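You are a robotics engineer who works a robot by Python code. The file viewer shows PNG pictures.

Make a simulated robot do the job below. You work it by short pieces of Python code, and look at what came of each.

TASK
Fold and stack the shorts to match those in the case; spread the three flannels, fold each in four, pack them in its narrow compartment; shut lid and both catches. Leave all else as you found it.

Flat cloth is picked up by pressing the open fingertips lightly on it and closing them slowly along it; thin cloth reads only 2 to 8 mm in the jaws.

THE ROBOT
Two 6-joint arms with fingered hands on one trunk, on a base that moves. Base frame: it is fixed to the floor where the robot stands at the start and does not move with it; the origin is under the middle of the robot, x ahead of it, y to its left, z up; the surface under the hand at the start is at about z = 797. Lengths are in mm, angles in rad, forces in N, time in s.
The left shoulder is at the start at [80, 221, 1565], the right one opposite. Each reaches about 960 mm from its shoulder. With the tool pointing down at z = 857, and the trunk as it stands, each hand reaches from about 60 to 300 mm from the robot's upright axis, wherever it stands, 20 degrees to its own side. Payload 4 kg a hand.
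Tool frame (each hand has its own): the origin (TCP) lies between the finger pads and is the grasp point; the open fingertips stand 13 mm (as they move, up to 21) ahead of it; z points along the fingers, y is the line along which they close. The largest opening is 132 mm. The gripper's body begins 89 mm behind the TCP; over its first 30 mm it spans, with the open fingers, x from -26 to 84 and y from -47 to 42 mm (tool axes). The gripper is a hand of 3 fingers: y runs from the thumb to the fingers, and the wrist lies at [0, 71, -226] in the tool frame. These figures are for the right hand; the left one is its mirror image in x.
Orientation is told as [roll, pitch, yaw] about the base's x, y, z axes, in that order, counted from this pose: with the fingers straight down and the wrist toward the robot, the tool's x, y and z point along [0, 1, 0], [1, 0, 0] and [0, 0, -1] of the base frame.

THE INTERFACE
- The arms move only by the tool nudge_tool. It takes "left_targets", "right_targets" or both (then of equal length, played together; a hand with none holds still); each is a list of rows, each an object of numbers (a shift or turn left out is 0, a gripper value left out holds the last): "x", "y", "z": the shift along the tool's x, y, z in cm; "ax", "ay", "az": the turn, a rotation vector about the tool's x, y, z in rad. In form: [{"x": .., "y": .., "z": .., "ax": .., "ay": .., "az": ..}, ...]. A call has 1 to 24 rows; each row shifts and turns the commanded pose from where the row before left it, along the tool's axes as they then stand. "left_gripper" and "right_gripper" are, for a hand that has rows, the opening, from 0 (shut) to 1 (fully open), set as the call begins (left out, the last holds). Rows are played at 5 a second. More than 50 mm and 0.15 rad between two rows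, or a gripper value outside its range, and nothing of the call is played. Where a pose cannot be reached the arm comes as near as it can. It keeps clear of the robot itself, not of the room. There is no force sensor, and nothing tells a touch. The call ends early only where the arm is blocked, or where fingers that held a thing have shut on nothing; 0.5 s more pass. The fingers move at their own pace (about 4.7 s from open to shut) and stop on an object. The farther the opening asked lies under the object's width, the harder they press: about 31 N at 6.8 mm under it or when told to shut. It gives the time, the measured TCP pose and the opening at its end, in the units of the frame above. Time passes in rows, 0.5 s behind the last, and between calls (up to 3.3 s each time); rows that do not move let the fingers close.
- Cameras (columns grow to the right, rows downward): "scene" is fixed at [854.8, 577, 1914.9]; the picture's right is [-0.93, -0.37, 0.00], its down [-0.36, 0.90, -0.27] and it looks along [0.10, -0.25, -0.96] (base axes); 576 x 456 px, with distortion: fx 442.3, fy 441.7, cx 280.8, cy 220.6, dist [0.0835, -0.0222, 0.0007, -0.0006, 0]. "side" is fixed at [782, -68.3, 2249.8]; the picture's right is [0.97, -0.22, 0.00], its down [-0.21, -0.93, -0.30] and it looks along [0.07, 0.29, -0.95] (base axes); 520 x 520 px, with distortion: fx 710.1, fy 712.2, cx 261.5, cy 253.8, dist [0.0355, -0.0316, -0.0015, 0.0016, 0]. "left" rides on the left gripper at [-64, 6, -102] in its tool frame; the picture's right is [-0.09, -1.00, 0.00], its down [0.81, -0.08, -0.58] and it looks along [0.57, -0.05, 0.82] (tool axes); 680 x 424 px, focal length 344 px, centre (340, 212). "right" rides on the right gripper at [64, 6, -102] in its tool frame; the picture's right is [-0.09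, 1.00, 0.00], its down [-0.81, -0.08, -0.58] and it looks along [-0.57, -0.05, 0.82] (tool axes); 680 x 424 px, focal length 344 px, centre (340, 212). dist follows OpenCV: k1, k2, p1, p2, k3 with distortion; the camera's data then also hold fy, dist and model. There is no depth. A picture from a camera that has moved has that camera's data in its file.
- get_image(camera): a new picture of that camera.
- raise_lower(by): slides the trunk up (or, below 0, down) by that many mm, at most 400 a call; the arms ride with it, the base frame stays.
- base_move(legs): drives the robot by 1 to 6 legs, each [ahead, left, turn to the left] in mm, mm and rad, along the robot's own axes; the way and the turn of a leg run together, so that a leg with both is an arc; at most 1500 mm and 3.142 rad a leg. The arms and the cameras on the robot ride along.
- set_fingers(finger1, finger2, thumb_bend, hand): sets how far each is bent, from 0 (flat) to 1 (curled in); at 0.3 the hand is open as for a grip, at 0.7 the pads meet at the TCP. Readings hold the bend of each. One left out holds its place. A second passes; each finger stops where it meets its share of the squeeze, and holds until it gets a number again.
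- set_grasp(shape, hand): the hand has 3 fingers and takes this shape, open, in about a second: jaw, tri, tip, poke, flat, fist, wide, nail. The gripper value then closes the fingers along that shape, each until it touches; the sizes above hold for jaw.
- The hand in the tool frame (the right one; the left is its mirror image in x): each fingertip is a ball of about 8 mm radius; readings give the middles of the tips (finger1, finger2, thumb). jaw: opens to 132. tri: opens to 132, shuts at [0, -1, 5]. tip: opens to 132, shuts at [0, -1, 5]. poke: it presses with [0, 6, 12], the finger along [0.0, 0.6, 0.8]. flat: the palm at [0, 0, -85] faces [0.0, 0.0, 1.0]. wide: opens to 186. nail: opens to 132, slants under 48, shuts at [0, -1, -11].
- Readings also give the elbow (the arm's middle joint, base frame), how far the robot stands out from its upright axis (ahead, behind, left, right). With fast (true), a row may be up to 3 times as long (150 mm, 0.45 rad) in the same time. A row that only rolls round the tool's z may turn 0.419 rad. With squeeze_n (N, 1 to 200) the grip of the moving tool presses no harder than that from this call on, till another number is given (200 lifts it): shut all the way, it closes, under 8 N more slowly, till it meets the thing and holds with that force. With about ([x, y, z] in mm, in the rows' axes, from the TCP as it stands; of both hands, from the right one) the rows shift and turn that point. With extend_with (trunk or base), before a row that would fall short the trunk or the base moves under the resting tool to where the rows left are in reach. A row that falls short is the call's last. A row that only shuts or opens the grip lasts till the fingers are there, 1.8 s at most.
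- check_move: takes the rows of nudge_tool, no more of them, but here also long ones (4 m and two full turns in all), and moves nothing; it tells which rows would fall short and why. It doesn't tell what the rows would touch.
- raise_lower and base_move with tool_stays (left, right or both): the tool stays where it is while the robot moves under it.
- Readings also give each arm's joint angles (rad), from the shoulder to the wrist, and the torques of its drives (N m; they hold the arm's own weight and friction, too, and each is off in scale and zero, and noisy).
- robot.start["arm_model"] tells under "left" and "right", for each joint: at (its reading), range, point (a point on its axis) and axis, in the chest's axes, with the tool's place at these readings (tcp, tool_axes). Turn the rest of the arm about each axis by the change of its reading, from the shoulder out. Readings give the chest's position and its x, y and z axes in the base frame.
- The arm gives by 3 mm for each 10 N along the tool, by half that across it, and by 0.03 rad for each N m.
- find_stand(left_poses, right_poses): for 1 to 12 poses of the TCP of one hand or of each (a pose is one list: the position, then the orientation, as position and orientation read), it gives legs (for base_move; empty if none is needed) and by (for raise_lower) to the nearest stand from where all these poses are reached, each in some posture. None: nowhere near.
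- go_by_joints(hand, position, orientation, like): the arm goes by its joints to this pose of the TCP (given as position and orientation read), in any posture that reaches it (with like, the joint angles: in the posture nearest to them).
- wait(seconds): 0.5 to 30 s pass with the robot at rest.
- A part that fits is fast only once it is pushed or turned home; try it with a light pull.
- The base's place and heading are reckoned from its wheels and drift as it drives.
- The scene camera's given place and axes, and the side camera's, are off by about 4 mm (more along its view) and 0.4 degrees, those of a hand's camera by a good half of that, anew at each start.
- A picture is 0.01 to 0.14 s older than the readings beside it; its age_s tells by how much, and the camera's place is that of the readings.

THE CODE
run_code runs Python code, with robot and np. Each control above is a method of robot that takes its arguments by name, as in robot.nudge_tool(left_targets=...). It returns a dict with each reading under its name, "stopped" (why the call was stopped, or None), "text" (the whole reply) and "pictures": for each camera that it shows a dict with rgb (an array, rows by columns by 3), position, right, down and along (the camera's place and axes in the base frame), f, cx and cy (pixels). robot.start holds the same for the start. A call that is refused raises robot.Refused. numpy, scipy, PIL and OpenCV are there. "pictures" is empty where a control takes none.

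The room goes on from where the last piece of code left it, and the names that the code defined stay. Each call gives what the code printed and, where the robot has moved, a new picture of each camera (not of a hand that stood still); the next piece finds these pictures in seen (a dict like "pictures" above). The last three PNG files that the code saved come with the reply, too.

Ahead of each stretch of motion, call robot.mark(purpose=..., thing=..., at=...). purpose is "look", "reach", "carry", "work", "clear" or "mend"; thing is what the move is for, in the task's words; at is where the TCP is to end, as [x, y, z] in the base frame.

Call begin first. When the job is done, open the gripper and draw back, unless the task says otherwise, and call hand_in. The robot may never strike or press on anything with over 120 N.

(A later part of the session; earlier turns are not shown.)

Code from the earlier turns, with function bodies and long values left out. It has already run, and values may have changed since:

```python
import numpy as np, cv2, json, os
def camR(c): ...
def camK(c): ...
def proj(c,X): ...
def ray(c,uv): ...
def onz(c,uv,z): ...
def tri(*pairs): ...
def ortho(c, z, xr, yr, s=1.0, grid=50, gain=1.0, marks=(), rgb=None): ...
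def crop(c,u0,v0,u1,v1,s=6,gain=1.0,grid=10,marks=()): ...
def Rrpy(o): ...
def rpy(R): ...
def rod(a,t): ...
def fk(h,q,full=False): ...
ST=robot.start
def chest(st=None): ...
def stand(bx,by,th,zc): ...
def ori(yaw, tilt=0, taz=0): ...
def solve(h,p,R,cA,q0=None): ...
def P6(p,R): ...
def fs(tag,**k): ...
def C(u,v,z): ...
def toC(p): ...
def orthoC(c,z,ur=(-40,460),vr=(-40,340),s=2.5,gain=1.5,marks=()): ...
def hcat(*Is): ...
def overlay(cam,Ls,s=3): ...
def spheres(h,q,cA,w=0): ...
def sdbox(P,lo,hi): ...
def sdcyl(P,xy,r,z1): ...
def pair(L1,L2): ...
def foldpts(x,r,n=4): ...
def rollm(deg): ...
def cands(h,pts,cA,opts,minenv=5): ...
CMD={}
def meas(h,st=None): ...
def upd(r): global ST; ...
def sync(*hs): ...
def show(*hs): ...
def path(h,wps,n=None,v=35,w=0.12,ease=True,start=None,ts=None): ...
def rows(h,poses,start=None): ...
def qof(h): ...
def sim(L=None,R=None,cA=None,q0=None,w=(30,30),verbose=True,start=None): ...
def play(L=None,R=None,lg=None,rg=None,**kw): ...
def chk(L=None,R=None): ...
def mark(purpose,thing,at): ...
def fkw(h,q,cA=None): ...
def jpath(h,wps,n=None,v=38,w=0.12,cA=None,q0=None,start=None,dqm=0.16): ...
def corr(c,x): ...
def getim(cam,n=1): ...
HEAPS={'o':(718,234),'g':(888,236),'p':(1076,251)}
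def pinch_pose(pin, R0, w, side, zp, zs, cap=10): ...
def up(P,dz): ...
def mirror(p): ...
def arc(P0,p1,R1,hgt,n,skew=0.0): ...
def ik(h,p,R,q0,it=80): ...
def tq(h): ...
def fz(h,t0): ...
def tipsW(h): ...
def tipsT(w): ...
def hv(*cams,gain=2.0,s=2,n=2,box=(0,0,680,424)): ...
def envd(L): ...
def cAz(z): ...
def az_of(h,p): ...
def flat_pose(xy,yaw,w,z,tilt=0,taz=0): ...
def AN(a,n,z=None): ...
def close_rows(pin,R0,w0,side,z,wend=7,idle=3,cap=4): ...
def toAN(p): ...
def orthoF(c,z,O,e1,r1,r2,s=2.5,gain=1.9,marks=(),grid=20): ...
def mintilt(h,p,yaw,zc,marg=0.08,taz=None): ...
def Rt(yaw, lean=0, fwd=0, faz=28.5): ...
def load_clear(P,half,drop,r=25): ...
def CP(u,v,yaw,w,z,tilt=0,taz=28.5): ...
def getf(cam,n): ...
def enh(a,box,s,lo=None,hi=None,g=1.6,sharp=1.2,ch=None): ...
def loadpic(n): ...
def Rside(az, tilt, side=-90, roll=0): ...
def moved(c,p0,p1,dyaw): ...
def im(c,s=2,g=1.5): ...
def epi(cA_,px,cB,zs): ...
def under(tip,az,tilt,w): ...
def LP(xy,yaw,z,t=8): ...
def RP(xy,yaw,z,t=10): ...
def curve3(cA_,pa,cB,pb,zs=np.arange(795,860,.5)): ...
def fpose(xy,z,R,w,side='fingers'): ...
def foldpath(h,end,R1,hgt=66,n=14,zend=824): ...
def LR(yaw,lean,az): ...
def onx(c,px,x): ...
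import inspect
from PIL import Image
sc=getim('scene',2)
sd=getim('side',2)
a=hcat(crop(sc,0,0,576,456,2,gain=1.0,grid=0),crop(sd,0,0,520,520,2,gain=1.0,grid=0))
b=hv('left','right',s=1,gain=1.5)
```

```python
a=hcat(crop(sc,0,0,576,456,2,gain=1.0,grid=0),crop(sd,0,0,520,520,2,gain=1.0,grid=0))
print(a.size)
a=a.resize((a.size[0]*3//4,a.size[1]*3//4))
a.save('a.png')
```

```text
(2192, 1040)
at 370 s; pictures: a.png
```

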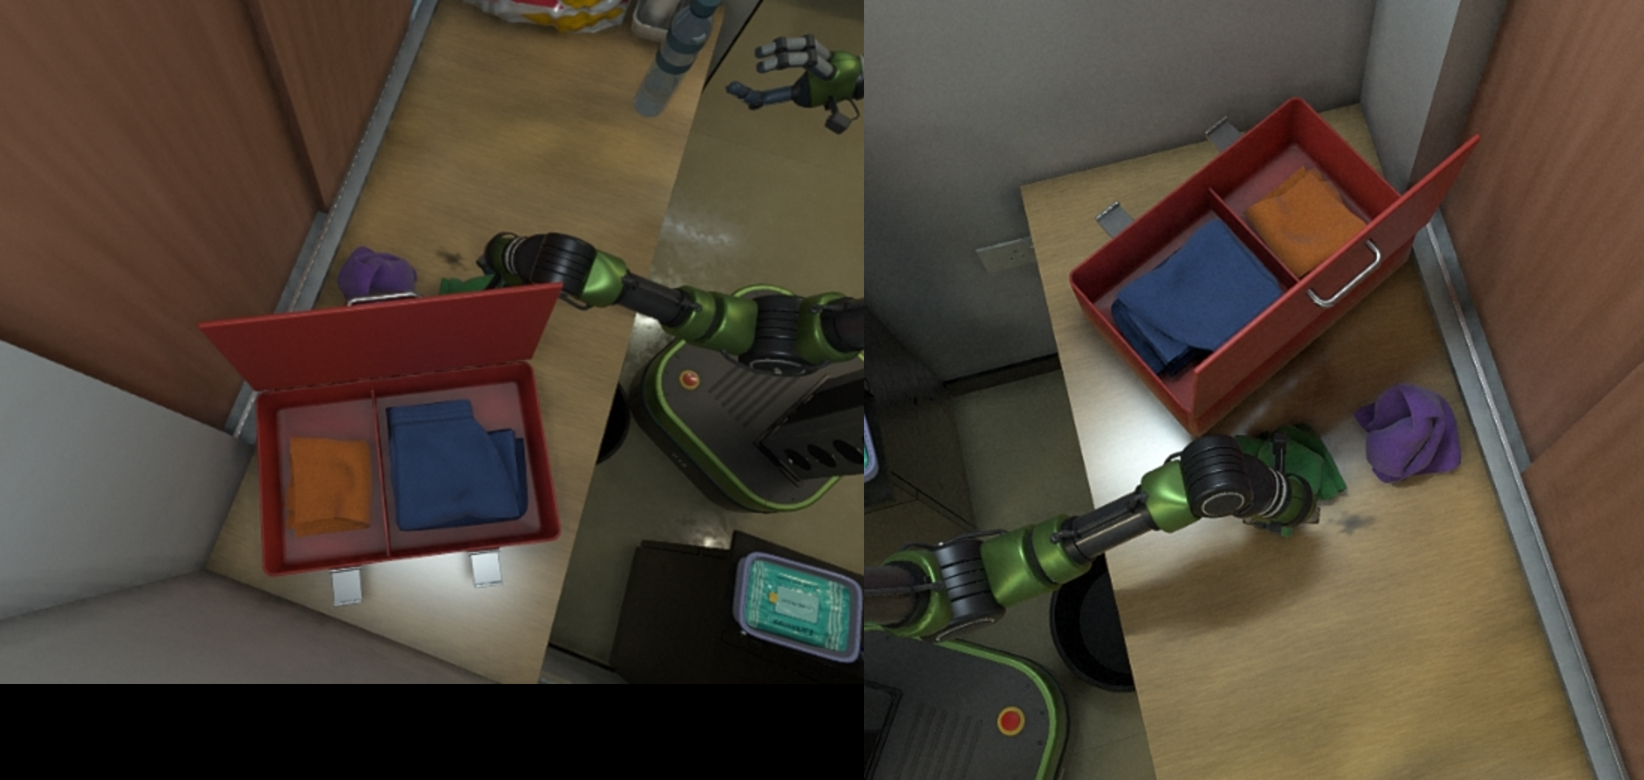

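```python
HEAPS.pop('g',None)
L=path('left',[((872,160,890),LR(158,8,10)),((876,95,1000),LR(153,18,20)),((880,20,1090),ori(148,30,25))],v=32)
q,rep,pm=sim(L=L)
if rep['left']['err']<1e-3 and rep['left']['env'][0]>5:
    mark('carry','green flannel',L[-1][0]); play(L=L); show()
    hv('right','left',s=1,gain=1.5).save('a.png')
```

```text
left n 12 {'err': 0.0, 'marg': 0.285, 'env': (40, 'lid', 0), 'dq': 0.08, 'step': 31.065, 'rot': 0.06, 'sing': 1.286} q [ 0.18  0.44  2.15 -0.06 -1.53  2.68]
arm gap (132, 11)
left [ 879.8   19.2 1089.9] err [-0.2 -0.8 -0.1] [-0.003 -0.002  0.002] w 1.4 tips [[-12.6, 10.0, 5.2], [12.0, 6.3, 5.2], [0.0, -11.5, 5.4]] q [0.182, 0.436, 0.0, 2.159, -0.066, -1.532, 2.684] tq [-0.52, 15.71, -0.84, 6.95, 0.11, 1.22, -0.15]
right [ 649.  -150.9 1087.2] err [ 0.  -0.8  0.8] [-0.     0.    -0.002] w 44.6 tips [[11.8, 30.1, 5.3], [-11.9, 30.7, 5.0], [-0.2, -31.0, 3.5]] q [-0.548, -0.084, 0.0, 2.306, 0.297, -1.213, -0.278] tq [-0.25, 7.7, 0.16, 3.3, 0.05, 1.02, 0.23]
t 373.2 stopped None chest [163.8, -25.3, 1318.6] base [159.3, -23.3, -0.486]
at 374 s; pictures: scene, left, side, a.png
```

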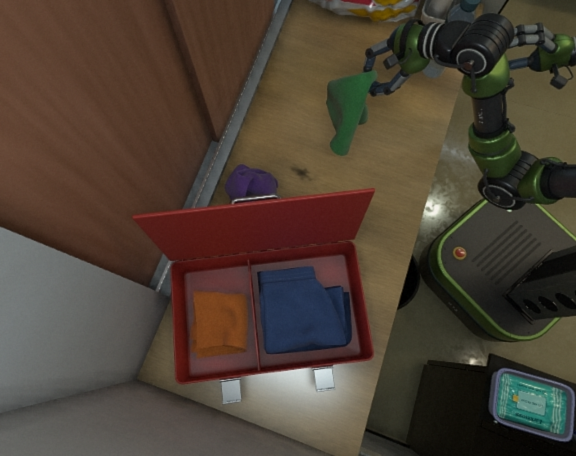

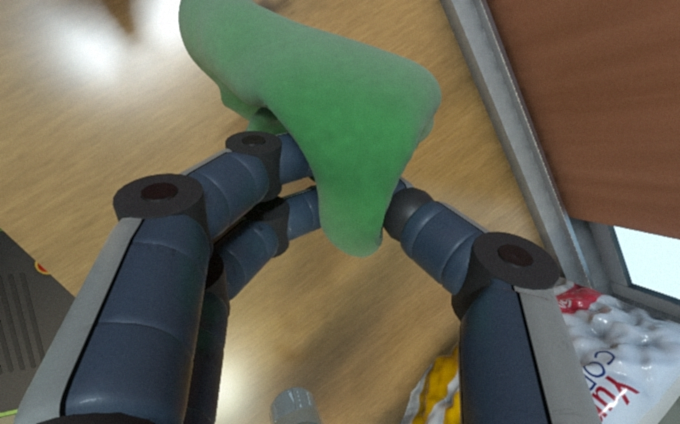

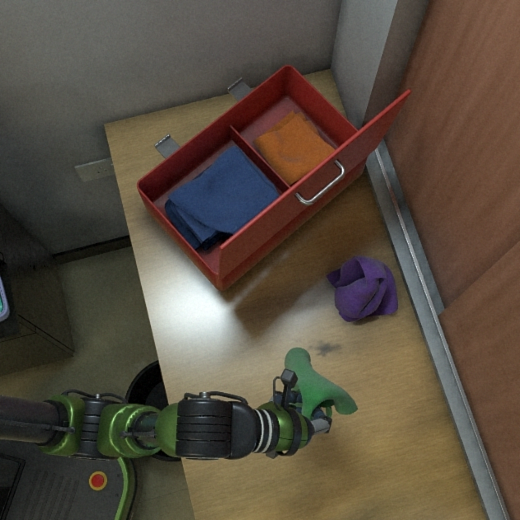

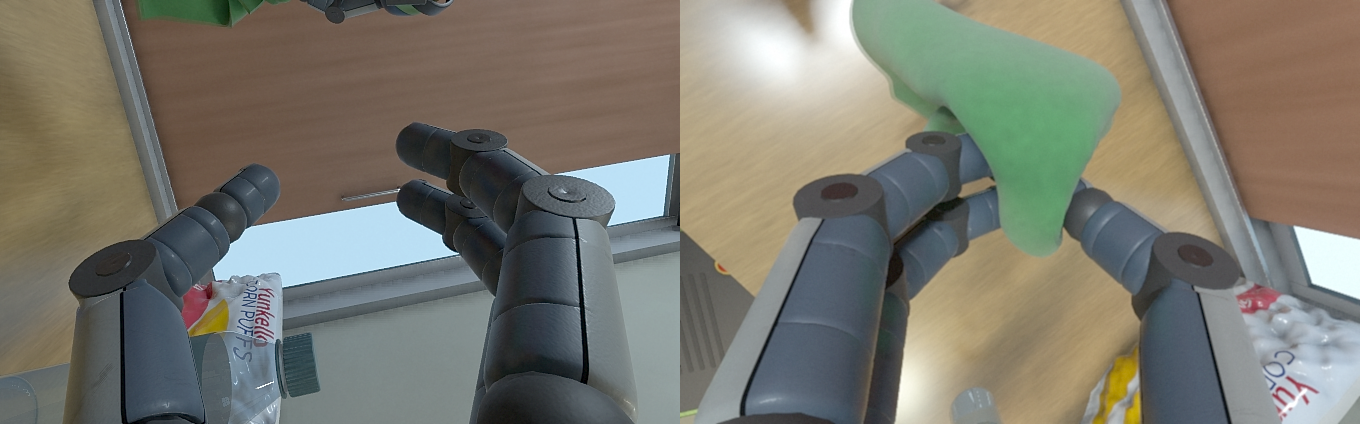

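```python
sc=getim('scene',3); sd=getim('side',3); rc=getim('right',2); lc=getim('left',2)
hcat(crop(sc,300,40,420,170,7,gain=1.6,grid=10),crop(sd,260,320,390,450,7,gain=1.6,grid=10)).save('a.png')
print(rc['position'],rc['along'],rc['right'],rc['down'])
for p in [(880,20,1090),(900,20,900),(880,-60,1130),(900,-60,930)]: print(p,proj(rc,np.array(p,float)))
crop(rc,100,0,460,120,4,gain=2,grid=20).save('b.png')
```

```text
[ 531.2 -129.3 1075.9] [ 0.9708 -0.2226  0.0895] [-0.1239 -0.146   0.9815] [-0.2055 -0.9639 -0.1693]
(880, 20, 1090) [282.59782947 -32.45271667]
(900, 20, 900) [72.7766459   0.68326044]
(880, -60, 1130) [339.74481519  57.23265339]
(900, -60, 930) [132.31013015  88.99648291]
at 377 s; pictures: a.png, b.png
```

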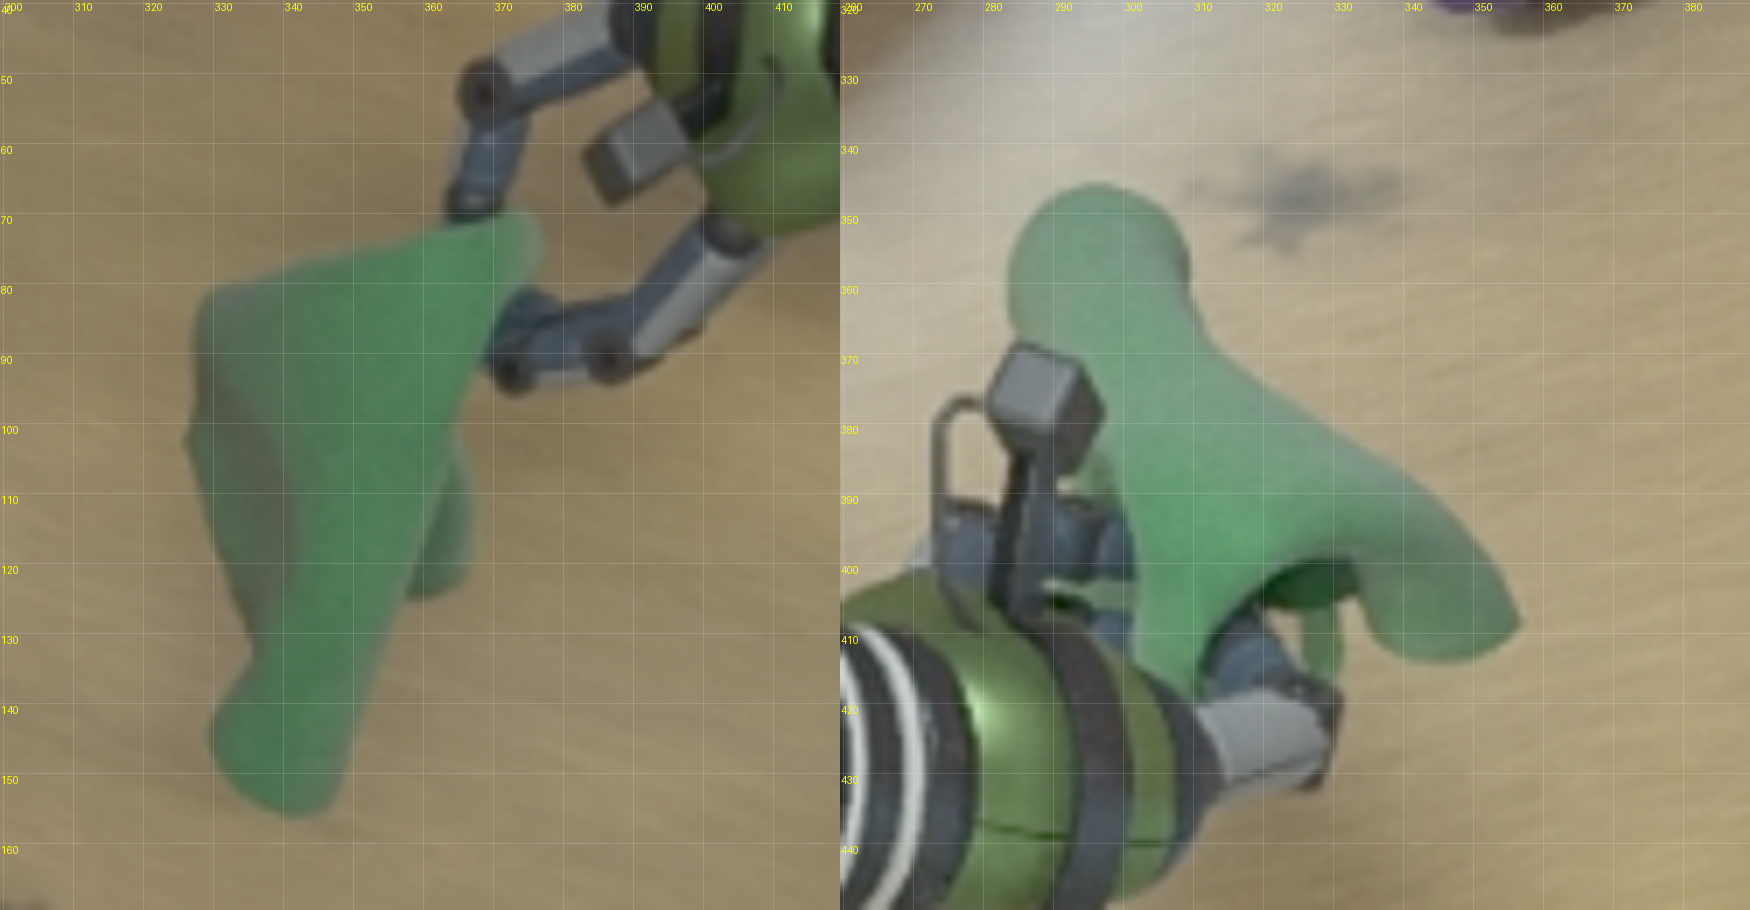

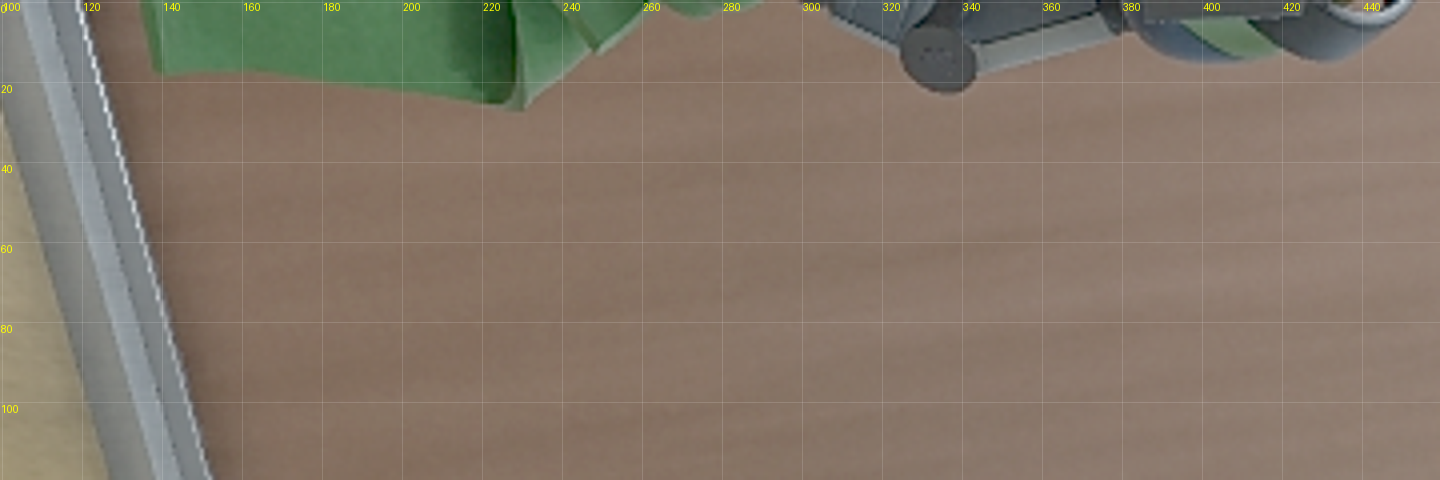

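```python
def camof(h,p,R):
    s=1 if h=='right' else -1
    pos=p+R@np.array([64*s,6,-102.]); 
    r=R@np.array([-0.09,1.0*s,0]); d=R@np.array([-0.81*s,-0.08,-0.58]); a=R@np.array([-0.57*s,-0.05,0.82])
    return dict(position=pos,right=r/np.linalg.norm(r),down=d/np.linalg.norm(d),along=a/np.linalg.norm(a),f=344.,cx=340.,cy=212.)
def pj(c,p):
    v=np.array(p,float)-c['position']; z=v@c['along']; return np.round([c['cx']+c['f']*(v@c['right'])/z,c['cy']+c['f']*(v@c['down'])/z])
pR,RR=np.array([690,-150,1020.]),ori(36,100,36)
c=camof('right',pR,RR)
for p in [(870,-50,1130),(900,-40,930),(850,30,980),(940,-70,1000)]: print(p,pj(c,p))
L=path('left',[((870,-50,1130),ori(144,30,20))],n=6)
R=path('right',[(pR,RR)],n=6)
q,rep,pm=sim(L=L,R=R,w=(5,44))
```

```text
(870, -50, 1130) [422.  79.]
(900, -40, 930) [206. 112.]
(850, 30, 980) [236.  -1.]
(940, -70, 1000) [288. 141.]
left n 6 {'err': 0.0, 'marg': 0.293, 'env': (159, 'table', 0), 'dq': 0.033, 'step': 19.115, 'rot': 0.017, 'sing': 1.543} q [ 0.05  0.55  2.13 -0.12 -1.61  2.71]
right n 6 {'err': 0.0, 'marg': 0.292, 'env': (76, 'bottle', 5), 'dq': 0.1, 'step': 18.362, 'rot': 0.057, 'sing': 1.169} q [-0.41  0.02  1.98  0.66 -1.17 -0.7 ]
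arm gap (116, 3)
at 377 s; pictures: none, as the robot has not moved
```

```python
pR,RR=np.array([690,-155,1020.]),ori(43,100,43)
R=path('right',[(pR,RR)],n=6)
q,rep,pm=sim(L=L,R=R,w=(5,44))
if rep['right']['env'][0]>20 and rep['right']['rot']<0.15:
    mark('reach','green flannel corner',pR); play(L=L,R=R); show()
    rc=getim('right',3); crop(rc,120,0,480,230,4,gain=2,grid=20).save('a.png')
```

```text
left n 6 {'err': 0.0, 'marg': 0.293, 'env': (159, 'table', 0), 'dq': 0.033, 'step': 19.115, 'rot': 0.017, 'sing': 1.543} q [ 0.05  0.55  2.13 -0.12 -1.61  2.71]
right n 6 {'err': 0.0, 'marg': 0.295, 'env': (66, 'bottle', 5), 'dq': 0.136, 'step': 18.398, 'rot': 0.086, 'sing': 1.208} q [-0.34  0.07  1.92  0.79 -1.28 -0.84]
arm gap (120, 3)
left [ 869.8  -50.8 1129.9] err [-0.2 -0.8 -0.1] [ 0.001 -0.     0.006] w 1.1 tips [[-12.6, 10.0, 5.2], [12.0, 6.3, 5.2], [0.0, -11.5, 5.4]] q [0.04, 0.546, 0.0, 2.131, -0.129, -1.614, 2.712] tq [0.02, 16.99, -0.78, 6.53, 0.22, 1.11, -0.18]
right [ 690.7 -154.3 1020.2] err [0.7 0.7 0.2] [ 0.006 -0.001 -0.005] w 44.6 tips [[11.8, 30.1, 5.3], [-11.9, 30.7, 5.0], [-0.2, -31.0, 3.5]] q [-0.346, 0.068, 0.0, 1.92, 0.784, -1.264, -0.836] tq [-0.46, 10.55, 0.57, 3.33, 0.54, 0.55, 0.1]
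t 379.3 stopped None chest [164.2, -25.7, 1318.6] base [159.4, -23.3, -0.486]
at 379 s; pictures: scene, right, left, side, a.png
```

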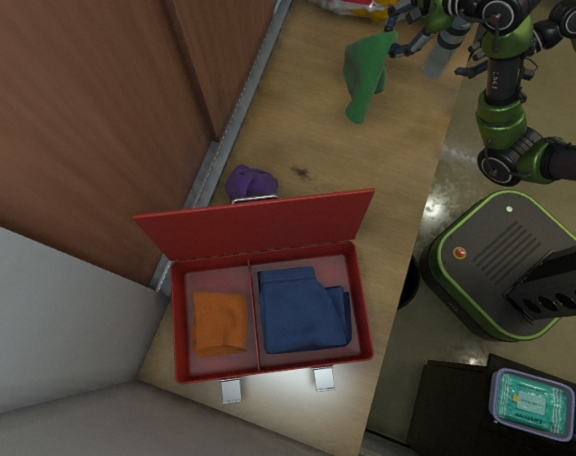

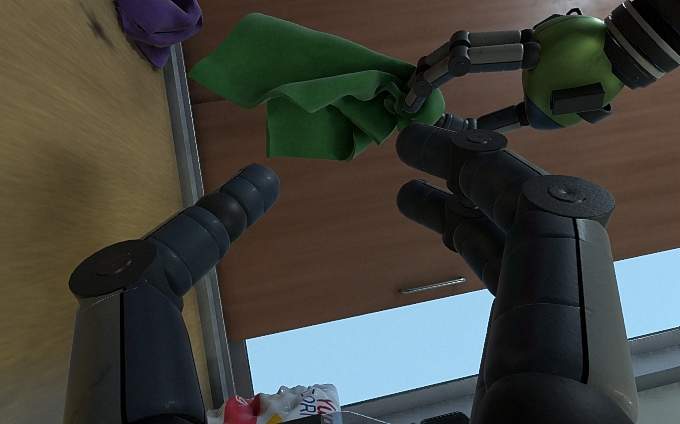

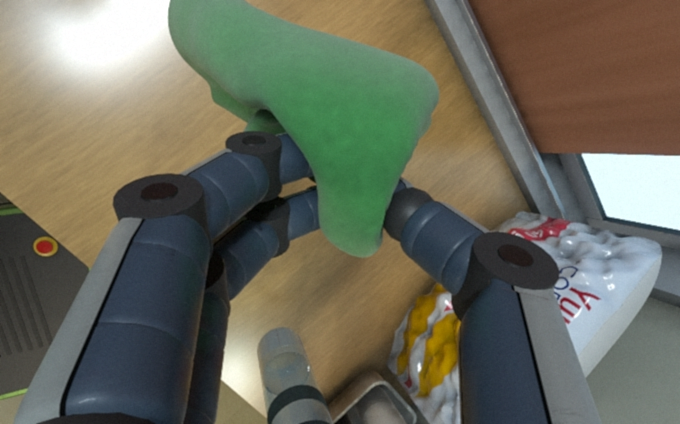

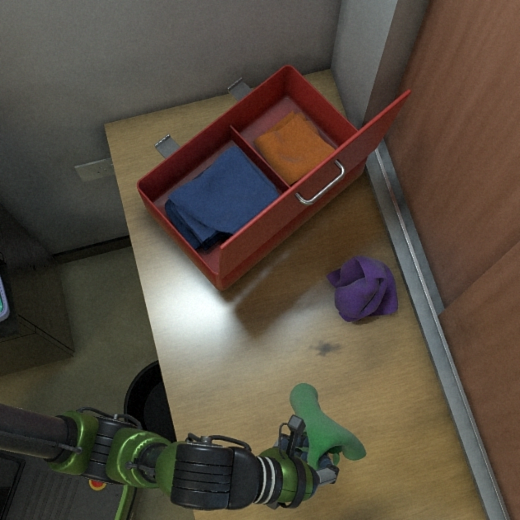

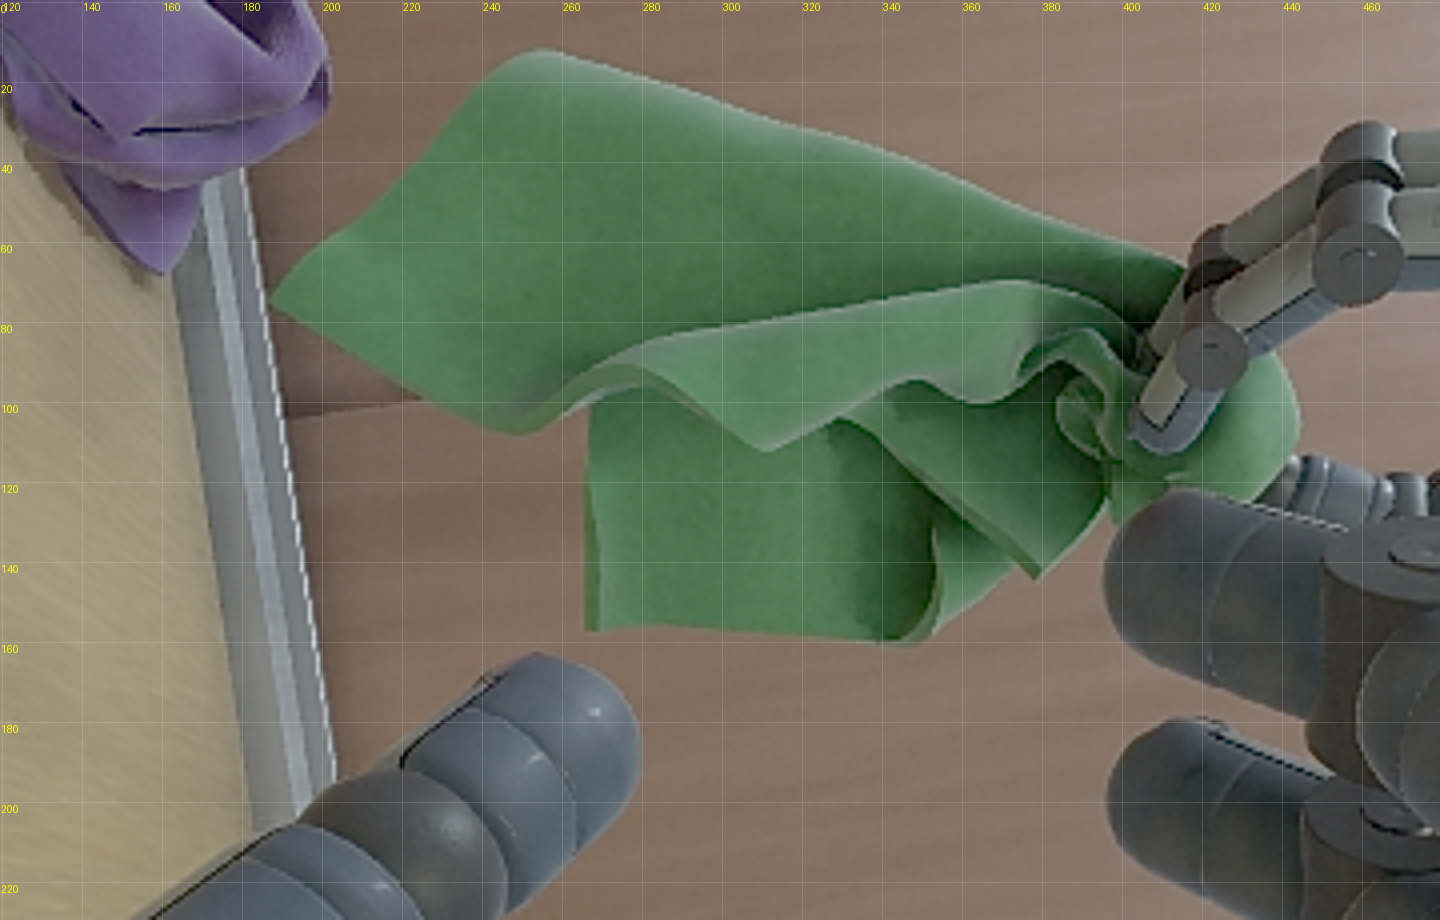

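```python
sc=getim('scene',3); sd=getim('side',3); lc=getim('left',3)
def epd(cA,px,ds):
    o,d=ray(cA,px) if isinstance(ray(cA,px),tuple) else (cA['position'],ray(cA,px))
    return [np.array(o)+np.array(d)/np.linalg.norm(d)*t for t in ds]
pts={'A':(187,75),'B':(311,112),'C':(378,144),'D':(267,157)}
ds=np.arange(300,520,20)
from PIL import ImageDraw
def drawepi(c,box,s,gain,pts,cA,ds):
    im=crop(c,*box,s,gain=gain,grid=20); dr=ImageDraw.Draw(im); cols=['red','yellow','cyan','magenta','white','orange']
    for (k,px),col in zip(pts.items(),cols):
        for t,P in zip(ds,epd(cA,px,ds)):
            u,v=proj(c,P); x,y=(u-box[0]+.5)*s,(v-box[1]+.5)*s
            dr.ellipse([x-2,y-2,x+2,y+2],fill=col); dr.text((x+3,y+2),f'{k}{t}',fill=col)
    return im
hcat(drawepi(sc,(320,10,430,140),7,1.8,pts,rc,ds),drawepi(sd,(265,360,385,490),7,1.6,pts,rc,ds)).save('a.png')
drawepi(lc,(140,0,480,270),4,1.3,pts,rc,ds).save('b.png')
for k in pts: print(k,[P.round().tolist() for P in epd(rc,pts[k],[340,400,460])])
```

```text
A [[853.0, 1.0, 929.0], [902.0, 32.0, 915.0], [952.0, 63.0, 900.0]]
B [[883.0, -35.0, 1028.0], [937.0, -11.0, 1032.0], [992.0, 14.0, 1035.0]]
C [[889.0, -75.0, 1086.0], [944.0, -57.0, 1100.0], [1000.0, -40.0, 1114.0]]
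D [[895.0, -68.0, 979.0], [951.0, -49.0, 974.0], [1008.0, -30.0, 969.0]]
at 379 s; pictures: a.png, b.png
```

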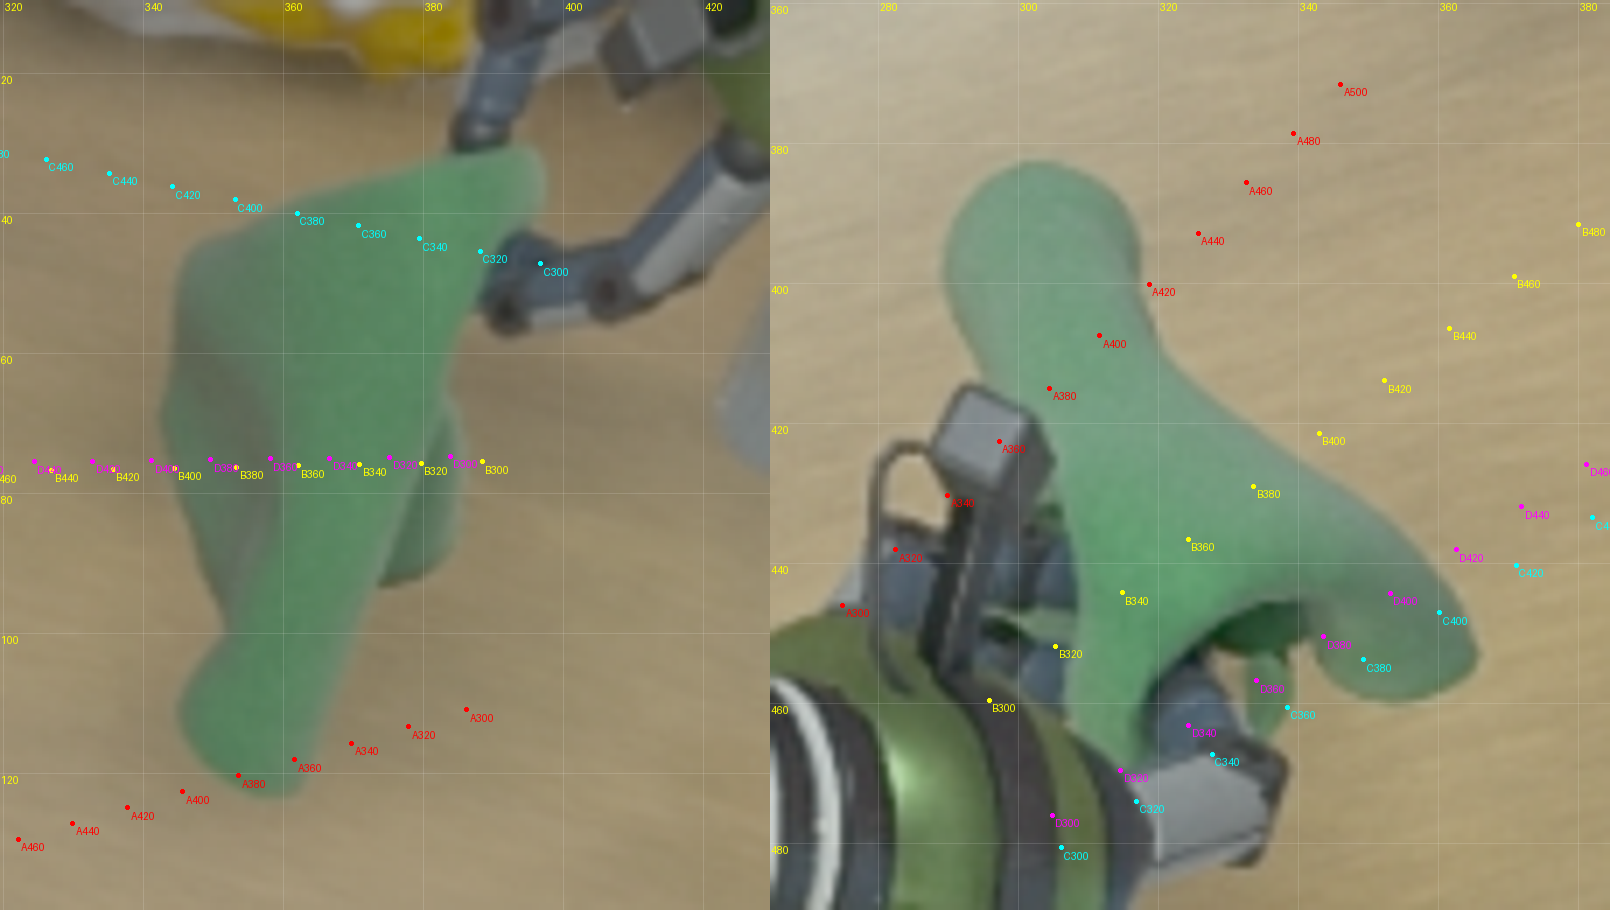

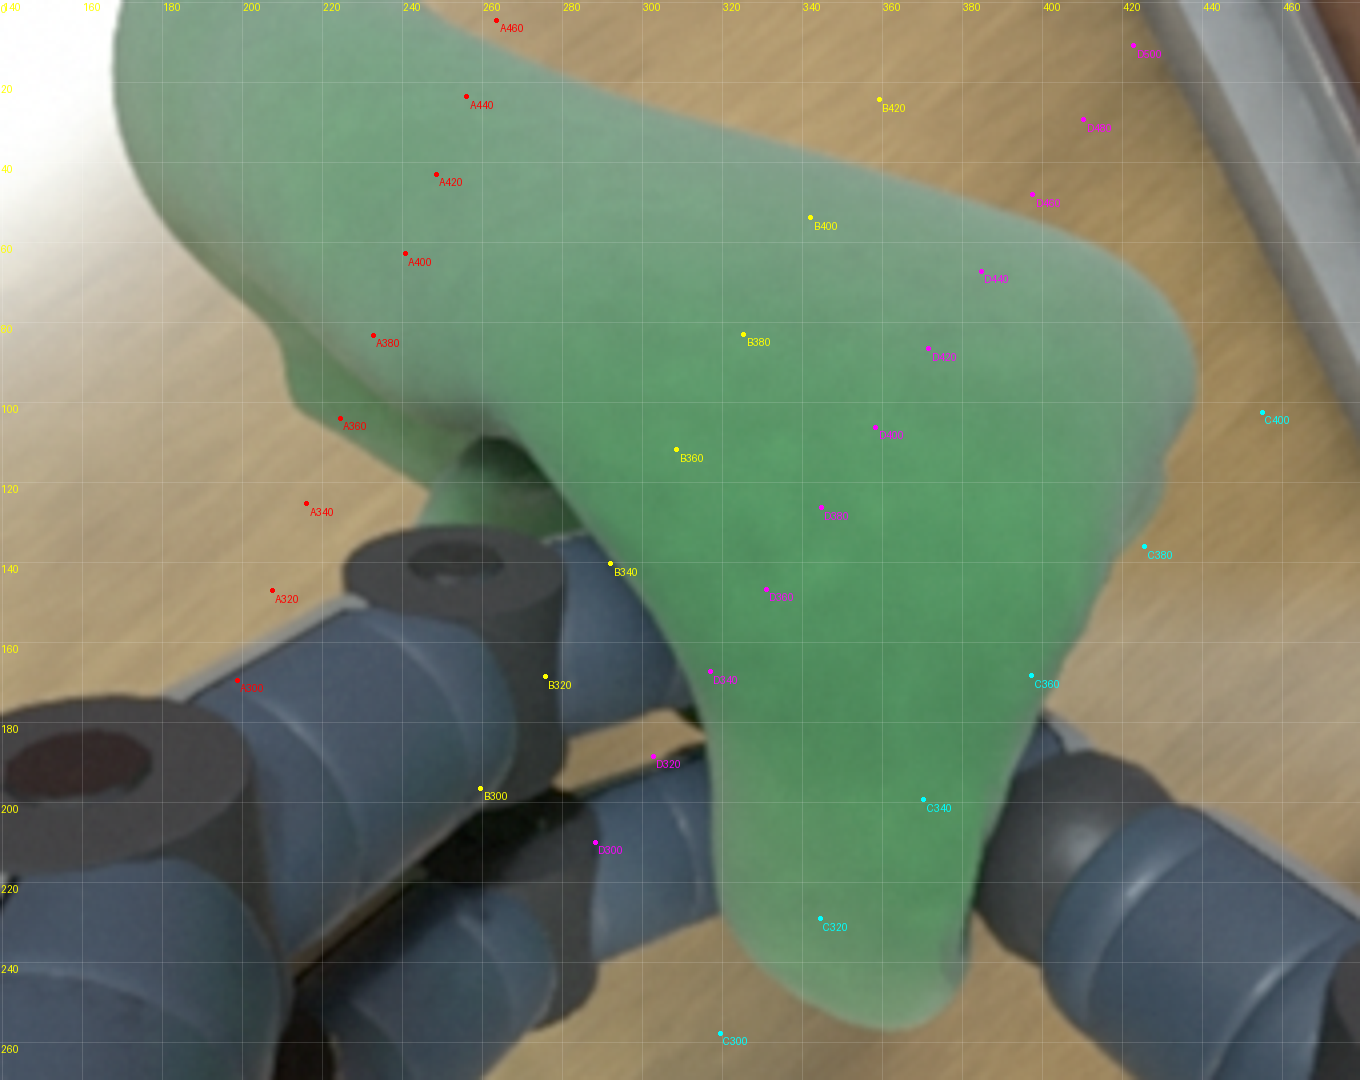

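```python
rc0=rc; PL0=(np.array(ST['left']['position']) if isinstance(ST.get('left'),dict) and 'position' in ST['left'] else CMD['left'][0].copy(), CMD['left'][1].copy())
print(PL0[0])
def Rz(d): return rod(np.array([0,0,1.]),np.radians(d))
m=robot.start['arm_model']
print([ (np.round(j['range'],2).tolist()) for j in (m['left']['joints'] if 'joints' in m['left'] else [])] if isinstance(m['left'],dict) else m['left'])
D0=np.array([951,-49,974.])
for dyaw in (-55,-70,-85):
  for g in [(790,50,1170),(800,30,1200),(820,40,1160)]:
    g=np.array(g,float); R1=Rz(dyaw)@PL0[1]; D1=g+Rz(dyaw)@(D0-PL0[0]); az=110+dyaw; d=np.array([np.cos(np.radians(az)),np.sin(np.radians(az)),0])
    L=path('left',[(g,R1)],n=14); R=jpath('right',[(D1-90*d+[0,0,15],Rside(az,92,90))],n=14)
    R2=path('right',[(D1+20*d+[0,0,15],Rside(az,92,90))],n=5,start=R[-1])
    q,rep,pm=sim(L=L,R=R+R2,w=(5,44),verbose=False)
    print(dyaw,g,D1.round(),{h:(round(rep[h]['err'],3),round(rep[h]['marg'],2),rep[h]['env'],round(rep[h]['sing'],2)) for h in rep},pm,q['left'].round(2),q['right'].round(2))
```

```text
[ 870.  -50. 1130.]
[]
-55 [ 790.   50. 1170.] [ 837.  -16. 1014.] {'left': (0.004, 0.0, (136, 'lid', 13), np.float64(1.63)), 'right': (0.0, 0.66, (13, 'bottle', 11), np.float64(0.16))} (112, 18) [ 0.62  0.59  2.27  1.26 -2.01  2.35] [-0.7   0.46  1.29  0.31 -0.16 -1.86]
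-55 [ 800.   30. 1200.] [ 847.  -36. 1044.] {'left': (0.01, 0.0, (140, 'lid', 13), np.float64(1.63)), 'right': (0.0, 0.66, (-10, 'bottle', 13), np.float64(0.24))} (112, 18) [ 0.57  0.68  2.24  1.24 -2.01  2.41] [-0.66  0.49  1.33  0.38 -0.24 -1.92]
-55 [ 820.   40. 1160.] [ 867.  -26. 1004.] {'left': (0.0, 0.03, (125, 'lid', 13), np.float64(1.62)), 'right': (0.0, 0.59, (-14, 'bottle', 12), np.float64(0.1))} (112, 18) [ 0.59  0.6   2.18  1.2  -1.97  2.26] [-0.67  0.55  1.12  0.85 -0.1  -2.39]
-70 [ 790.   50. 1170.] [ 819.  -26. 1014.] {'left': (0.097, 0.0, (107, 'lid', 13), np.float64(1.63)), 'right': (0.0, 0.65, (24, 'bottle', 6), np.float64(0.36))} (118, 17) [ 0.66  0.64  2.14  1.49 -2.01  2.24] [-0.8   0.36  1.44 -1.01 -0.37 -0.58]
-70 [ 800.   30. 1200.] [ 829.  -46. 1044.] {'left': (0.082, 0.0, (114, 'lid', 13), np.float64(1.63)), 'right': (0.0, 0.65, (21, 'bottle', 7), np.float64(0.38))} (116, 18) [ 0.6   0.72  2.11  1.47 -2.01  2.3 ] [-0.75  0.39  1.49 -0.78 -0.38 -0.81]
-70 [ 820.   40. 1160.] [ 849.  -36. 1004.] {'left': (0.069, 0.0, (97, 'lid', 13), np.float64(1.62)), 'right': (0.0, 0.66, (8, 'bottle', 6), np.float64(0.3))} (115, 18) [ 0.62  0.65  2.05  1.42 -2.01  2.15] [-0.76  0.43  1.3  -1.12 -0.3  -0.45]
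-85 [ 790.   50. 1170.] [ 798.  -31. 1014.] {'left': (0.23, 0.0, (81, 'lid', 13), np.float64(1.63)), 'right': (0.0, 0.65, (41, 'bottle', 6), np.float64(0.72))} (109, 18) [ 0.66  0.7   1.99  1.69 -2.01  2.14] [-0.91  0.33  1.49 -1.32 -0.72 -0.33]
-85 [ 800.   30. 1200.] [ 808.  -51. 1044.] {'left': (0.2, 0.0, (93, 'lid', 13), np.float64(1.63)), 'right': (0.0, 0.63, (36, 'bottle', 6), np.float64(0.7))} (119, 18) [ 0.61  0.78  1.96  1.67 -2.01  2.19] [-0.87  0.34  1.56 -1.2  -0.7  -0.47]
-85 [ 820.   40. 1160.] [ 828.  -41. 1004.] {'left': (0.218, 0.0, (75, 'lid', 13), np.float64(1.62)), 'right': (0.0, 0.65, (23, 'bottle', 6), np.float64(0.66))} (120, 18) [ 0.63  0.72  1.89  1.6  -2.01  2.04] [-0.87  0.39  1.37 -1.37 -0.66 -0.25]
at 379 s; pictures: none, as the robot has not moved
```

```python
print(m['left'].keys() if isinstance(m['left'],dict) else type(m['left']))
for dyaw,az,tilt in [(-20,80,85),(-25,75,85),(-30,70,80),(-30,70,70),(-40,60,70),(-50,15,90),(-50,20,85),(-50,25,80)]:
  for g in [(770,90,1190),(800,70,1180)]:
    g=np.array(g,float); R1=Rz(dyaw)@PL0[1]; D1=g+Rz(dyaw)@(D0-PL0[0]); d=np.array([np.cos(np.radians(az)),np.sin(np.radians(az)),0])
    L=path('left',[(g,R1)],n=14); R=jpath('right',[(D1-60*d+[0,0,20],Rside(az,tilt,90))],n=14)
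    R2=path('right',[(D1+20*d+[0,0,20],Rside(az,tilt,90))],n=5,start=R[-1])
    q,rep,pm=sim(L=L,R=R+R2,w=(5,44),verbose=False)
    print(dyaw,az,tilt,g,D1.round(),{h:(round(rep[h]['err'],3),round(rep[h]['marg'],2),rep[h]['env'],round(float(rep[h]['sing']),2)) for h in rep},pm,q['left'].round(2),q['right'].round(2))
```

```text
dict_keys(['at', 'range', 'point', 'axis', 'slides', 'tcp', 'tool_axes'])
-20 80 85 [ 770.   90. 1190.] [ 846.   63. 1034.] {'left': (0.057, 0.0, (158, 'lid', 13), 1.63), 'right': (0.0, 0.19, (-37, 'bottle', 7), 0.52)} (102, 9) [ 0.54  0.58  2.53  0.7  -2.01  2.62] [-0.7   0.74  0.96  1.2  -0.52 -2.81]
-20 80 85 [ 800.   70. 1180.] [ 876.   43. 1024.] {'left': (0.0, 0.04, (164, 'lid', 13), 1.63), 'right': (0.087, 0.0, (-51, 'bottle', 7), 0.53)} (94, 18) [ 0.48  0.57  2.44  0.61 -1.97  2.56] [-0.66  0.86  0.7   1.44 -0.53 -3.  ]
-25 75 85 [ 770.   90. 1190.] [ 844.   57. 1034.] {'left': (0.046, 0.0, (155, 'lid', 13), 1.63), 'right': (0.0, 0.38, (-26, 'bottle', 8), 0.46)} (103, 18) [ 0.59  0.59  2.51  0.82 -2.01  2.61] [-0.71  0.68  1.07  1.01 -0.46 -2.62]
-25 75 85 [ 800.   70. 1180.] [ 874.   37. 1024.] {'left': (0.0, 0.04, (161, 'lid', 13), 1.63), 'right': (0.0, 0.12, (-44, 'bottle', 7), 0.45)} (101, 18) [ 0.52  0.57  2.42  0.72 -1.97  2.54] [-0.67  0.78  0.87  1.26 -0.45 -2.88]
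-30 70 80 [ 770.   90. 1190.] [ 841.   50. 1034.] {'left': (0.037, 0.0, (151, 'lid', 13), 1.63), 'right': (0.0, 0.66, (1, 'bottle', 7), 0.49)} (99, 18) [ 0.62  0.59  2.48  0.94 -2.01  2.59] [-0.73  0.64  1.21  0.61 -0.49 -2.27]
-30 70 80 [ 800.   70. 1180.] [ 871.   30. 1024.] {'left': (0.0, 0.04, (158, 'lid', 13), 1.63), 'right': (0.0, 0.51, (-23, 'bottle', 7), 0.44)} (97, 18) [ 0.55  0.58  2.4   0.83 -1.97  2.51] [-0.69  0.72  1.04  0.8  -0.44 -2.47]
-30 70 70 [ 770.   90. 1190.] [ 841.   50. 1034.] {'left': (0.037, 0.0, (151, 'lid', 13), 1.63), 'right': (0.0, 0.66, (16, 'bottle', 6), 0.66)} (91, 18) [ 0.62  0.59  2.48  0.94 -2.01  2.59] [-0.74  0.68  1.25  0.38 -0.66 -2.17]
-30 70 70 [ 800.   70. 1180.] [ 871.   30. 1024.] {'left': (0.0, 0.04, (158, 'lid', 13), 1.63), 'right': (0.0, 0.64, (-3, 'bottle', 7), 0.6)} (90, 18) [ 0.55  0.58  2.4   0.83 -1.97  2.51] [-0.7   0.75  1.09  0.49 -0.6  -2.29]
-40 60 70 [ 770.   90. 1190.] [ 833.   39. 1034.] {'left': (0.031, 0.0, (145, 'lid', 13), 1.63), 'right': (0.0, 0.66, (31, 'bottle', 6), 0.68)} (91, 18) [ 0.68  0.61  2.42  1.14 -2.01  2.53] [-0.78  0.6   1.39  0.04 -0.68 -1.83]
-40 60 70 [ 800.   70. 1180.] [ 863.   19. 1024.] {'left': (0.0, 0.03, (150, 'lid', 13), 1.63), 'right': (0.0, 0.66, (12, 'bottle', 7), 0.61)} (90, 18) [ 0.61  0.6   2.34  1.04 -1.98  2.45] [-0.74  0.66  1.25  0.12 -0.61 -1.92]
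-50 15 90 [ 770.   90. 1190.] [ 823.   29. 1034.] {'left': (0.045, 0.0, (138, 'lid', 13), 1.63), 'right': (0.0, 0.66, (54, 'bottle', 3), 1.02)} (33, 15) [ 0.73  0.62  2.35  1.33 -2.01  2.46] [-1.05  0.53  1.27 -1.42 -1.02 -0.27]
-50 15 90 [ 800.   70. 1180.] [ 853.    9. 1024.] {'left': (0.0, 0.0, (130, 'lid', 13), 1.63), 'right': (0.0, 0.66, (43, 'bottle', 4), 0.96)} (42, 14) [ 0.66  0.62  2.27  1.22 -2.    2.38] [-1.    0.58  1.16 -1.45 -0.96 -0.21]
-50 20 85 [ 770.   90. 1190.] [ 823.   29. 1034.] {'left': (0.045, 0.0, (138, 'lid', 13), 1.63), 'right': (0.0, 0.66, (55, 'bottle', 2), 0.95)} (61, 18) [ 0.73  0.62  2.35  1.33 -2.01  2.46] [-1.02  0.51  1.36 -1.26 -0.95 -0.48]
-50 20 85 [ 800.   70. 1180.] [ 853.    9. 1024.] {'left': (0.0, 0.0, (130, 'lid', 13), 1.63), 'right': (0.0, 0.66, (43, 'bottle', 4), 0.88)} (69, 18) [ 0.66  0.62  2.27  1.22 -2.    2.38] [-0.97  0.56  1.26 -1.27 -0.88 -0.43]
-50 25 80 [ 770.   90. 1190.] [ 823.   29. 1034.] {'left': (0.045, 0.0, (138, 'lid', 13), 1.63), 'right': (0.0, 0.65, (55, 'bottle', 2), 0.91)} (81, 18) [ 0.73  0.62  2.35  1.33 -2.01  2.46] [-0.99  0.51  1.42 -1.07 -0.91 -0.7 ]
-50 25 80 [ 800.   70. 1180.] [ 853.    9. 1024.] {'left': (0.0, 0.0, (130, 'lid', 13), 1.63), 'right': (0.0, 0.66, (43, 'bottle', 4), 0.83)} (82, 18) [ 0.66  0.62  2.27  1.22 -2.    2.38] [-0.94  0.55  1.32 -1.08 -0.83 -0.67]
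at 379 s; pictures: none, as the robot has not moved
```

```python
g=np.array([805,100,1178.]); dyaw=-40; az=58; tilt=78
R1=Rz(dyaw)@PL0[1]; D1=g+Rz(dyaw)@(D0-PL0[0]); d=np.array([np.cos(np.radians(az)),np.sin(np.radians(az)),0])
L=path('left',[(g,R1)],n=13); 
pre=D1-75*d+[0,0,25]
R=jpath('right',[(np.array([750,-90,1050.]),ori(90,88,50)),(pre,Rside(az,tilt,90))],n=16)
q,rep,pm=sim(L=L,R=R,w=(5,44)); print(D1,pre)
```

```text
left n 13 {'err': 0.0, 'marg': 0.024, 'env': (123, 'lid', 12), 'dq': 0.115, 'step': 15.145, 'rot': 0.062, 'sing': 1.628} q [ 0.69  0.6   2.31  1.1  -1.98  2.41]
right n 16 {'err': 0.0, 'marg': 0.649, 'env': (38, 'bottle', 5), 'dq': 0.107, 'step': 21.287, 'rot': 0.117, 'sing': 0.569} q [-0.66  0.46  1.51  0.23 -0.57 -1.92]
arm gap (110, 11)
[ 867.6923875    48.70024806 1022.        ] [ 827.94844268  -14.90335915 1047.        ]
at 379 s; pictures: none, as the robot has not moved
```

```python
mark('reach','green flannel corner',pre); play(L=L,R=R,rg=44); show()
rc=getim('right',3); crop(rc,160,0,520,300,4,gain=2,grid=20).save('a.png')
```

```text
left [ 804.    99.5 1177.1] err [-1.  -0.5 -0.9] [ 0.    -0.005  0.003] w 0.7 tips [[-12.0, 8.9, 6.1], [12.7, 6.1, 4.7], [0.0, -11.5, 5.4]] q [0.689, 0.592, 0.0, 2.328, 1.1, -1.981, 2.416] tq [-0.25, 15.56, -0.78, 4.81, 0.54, 1.04, -0.25]
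right [ 829.3  -15.2 1048. ] err [ 1.4 -0.3  1. ] [ 0.002  0.001 -0.003] w 44.6 tips [[11.8, 30.1, 5.3], [-11.9, 30.7, 5.0], [-0.2, -31.0, 3.5]] q [-0.663, 0.454, 0.0, 1.515, 0.23, -0.569, -1.918] tq [0.54, 17.65, 1.42, 4.04, 0.11, 1.09, 0.08]
t 383.5 stopped None chest [165.0, -24.3, 1318.6] base [159.4, -23.3, -0.486]
at 384 s; pictures: scene, right, left, side, a.png
```

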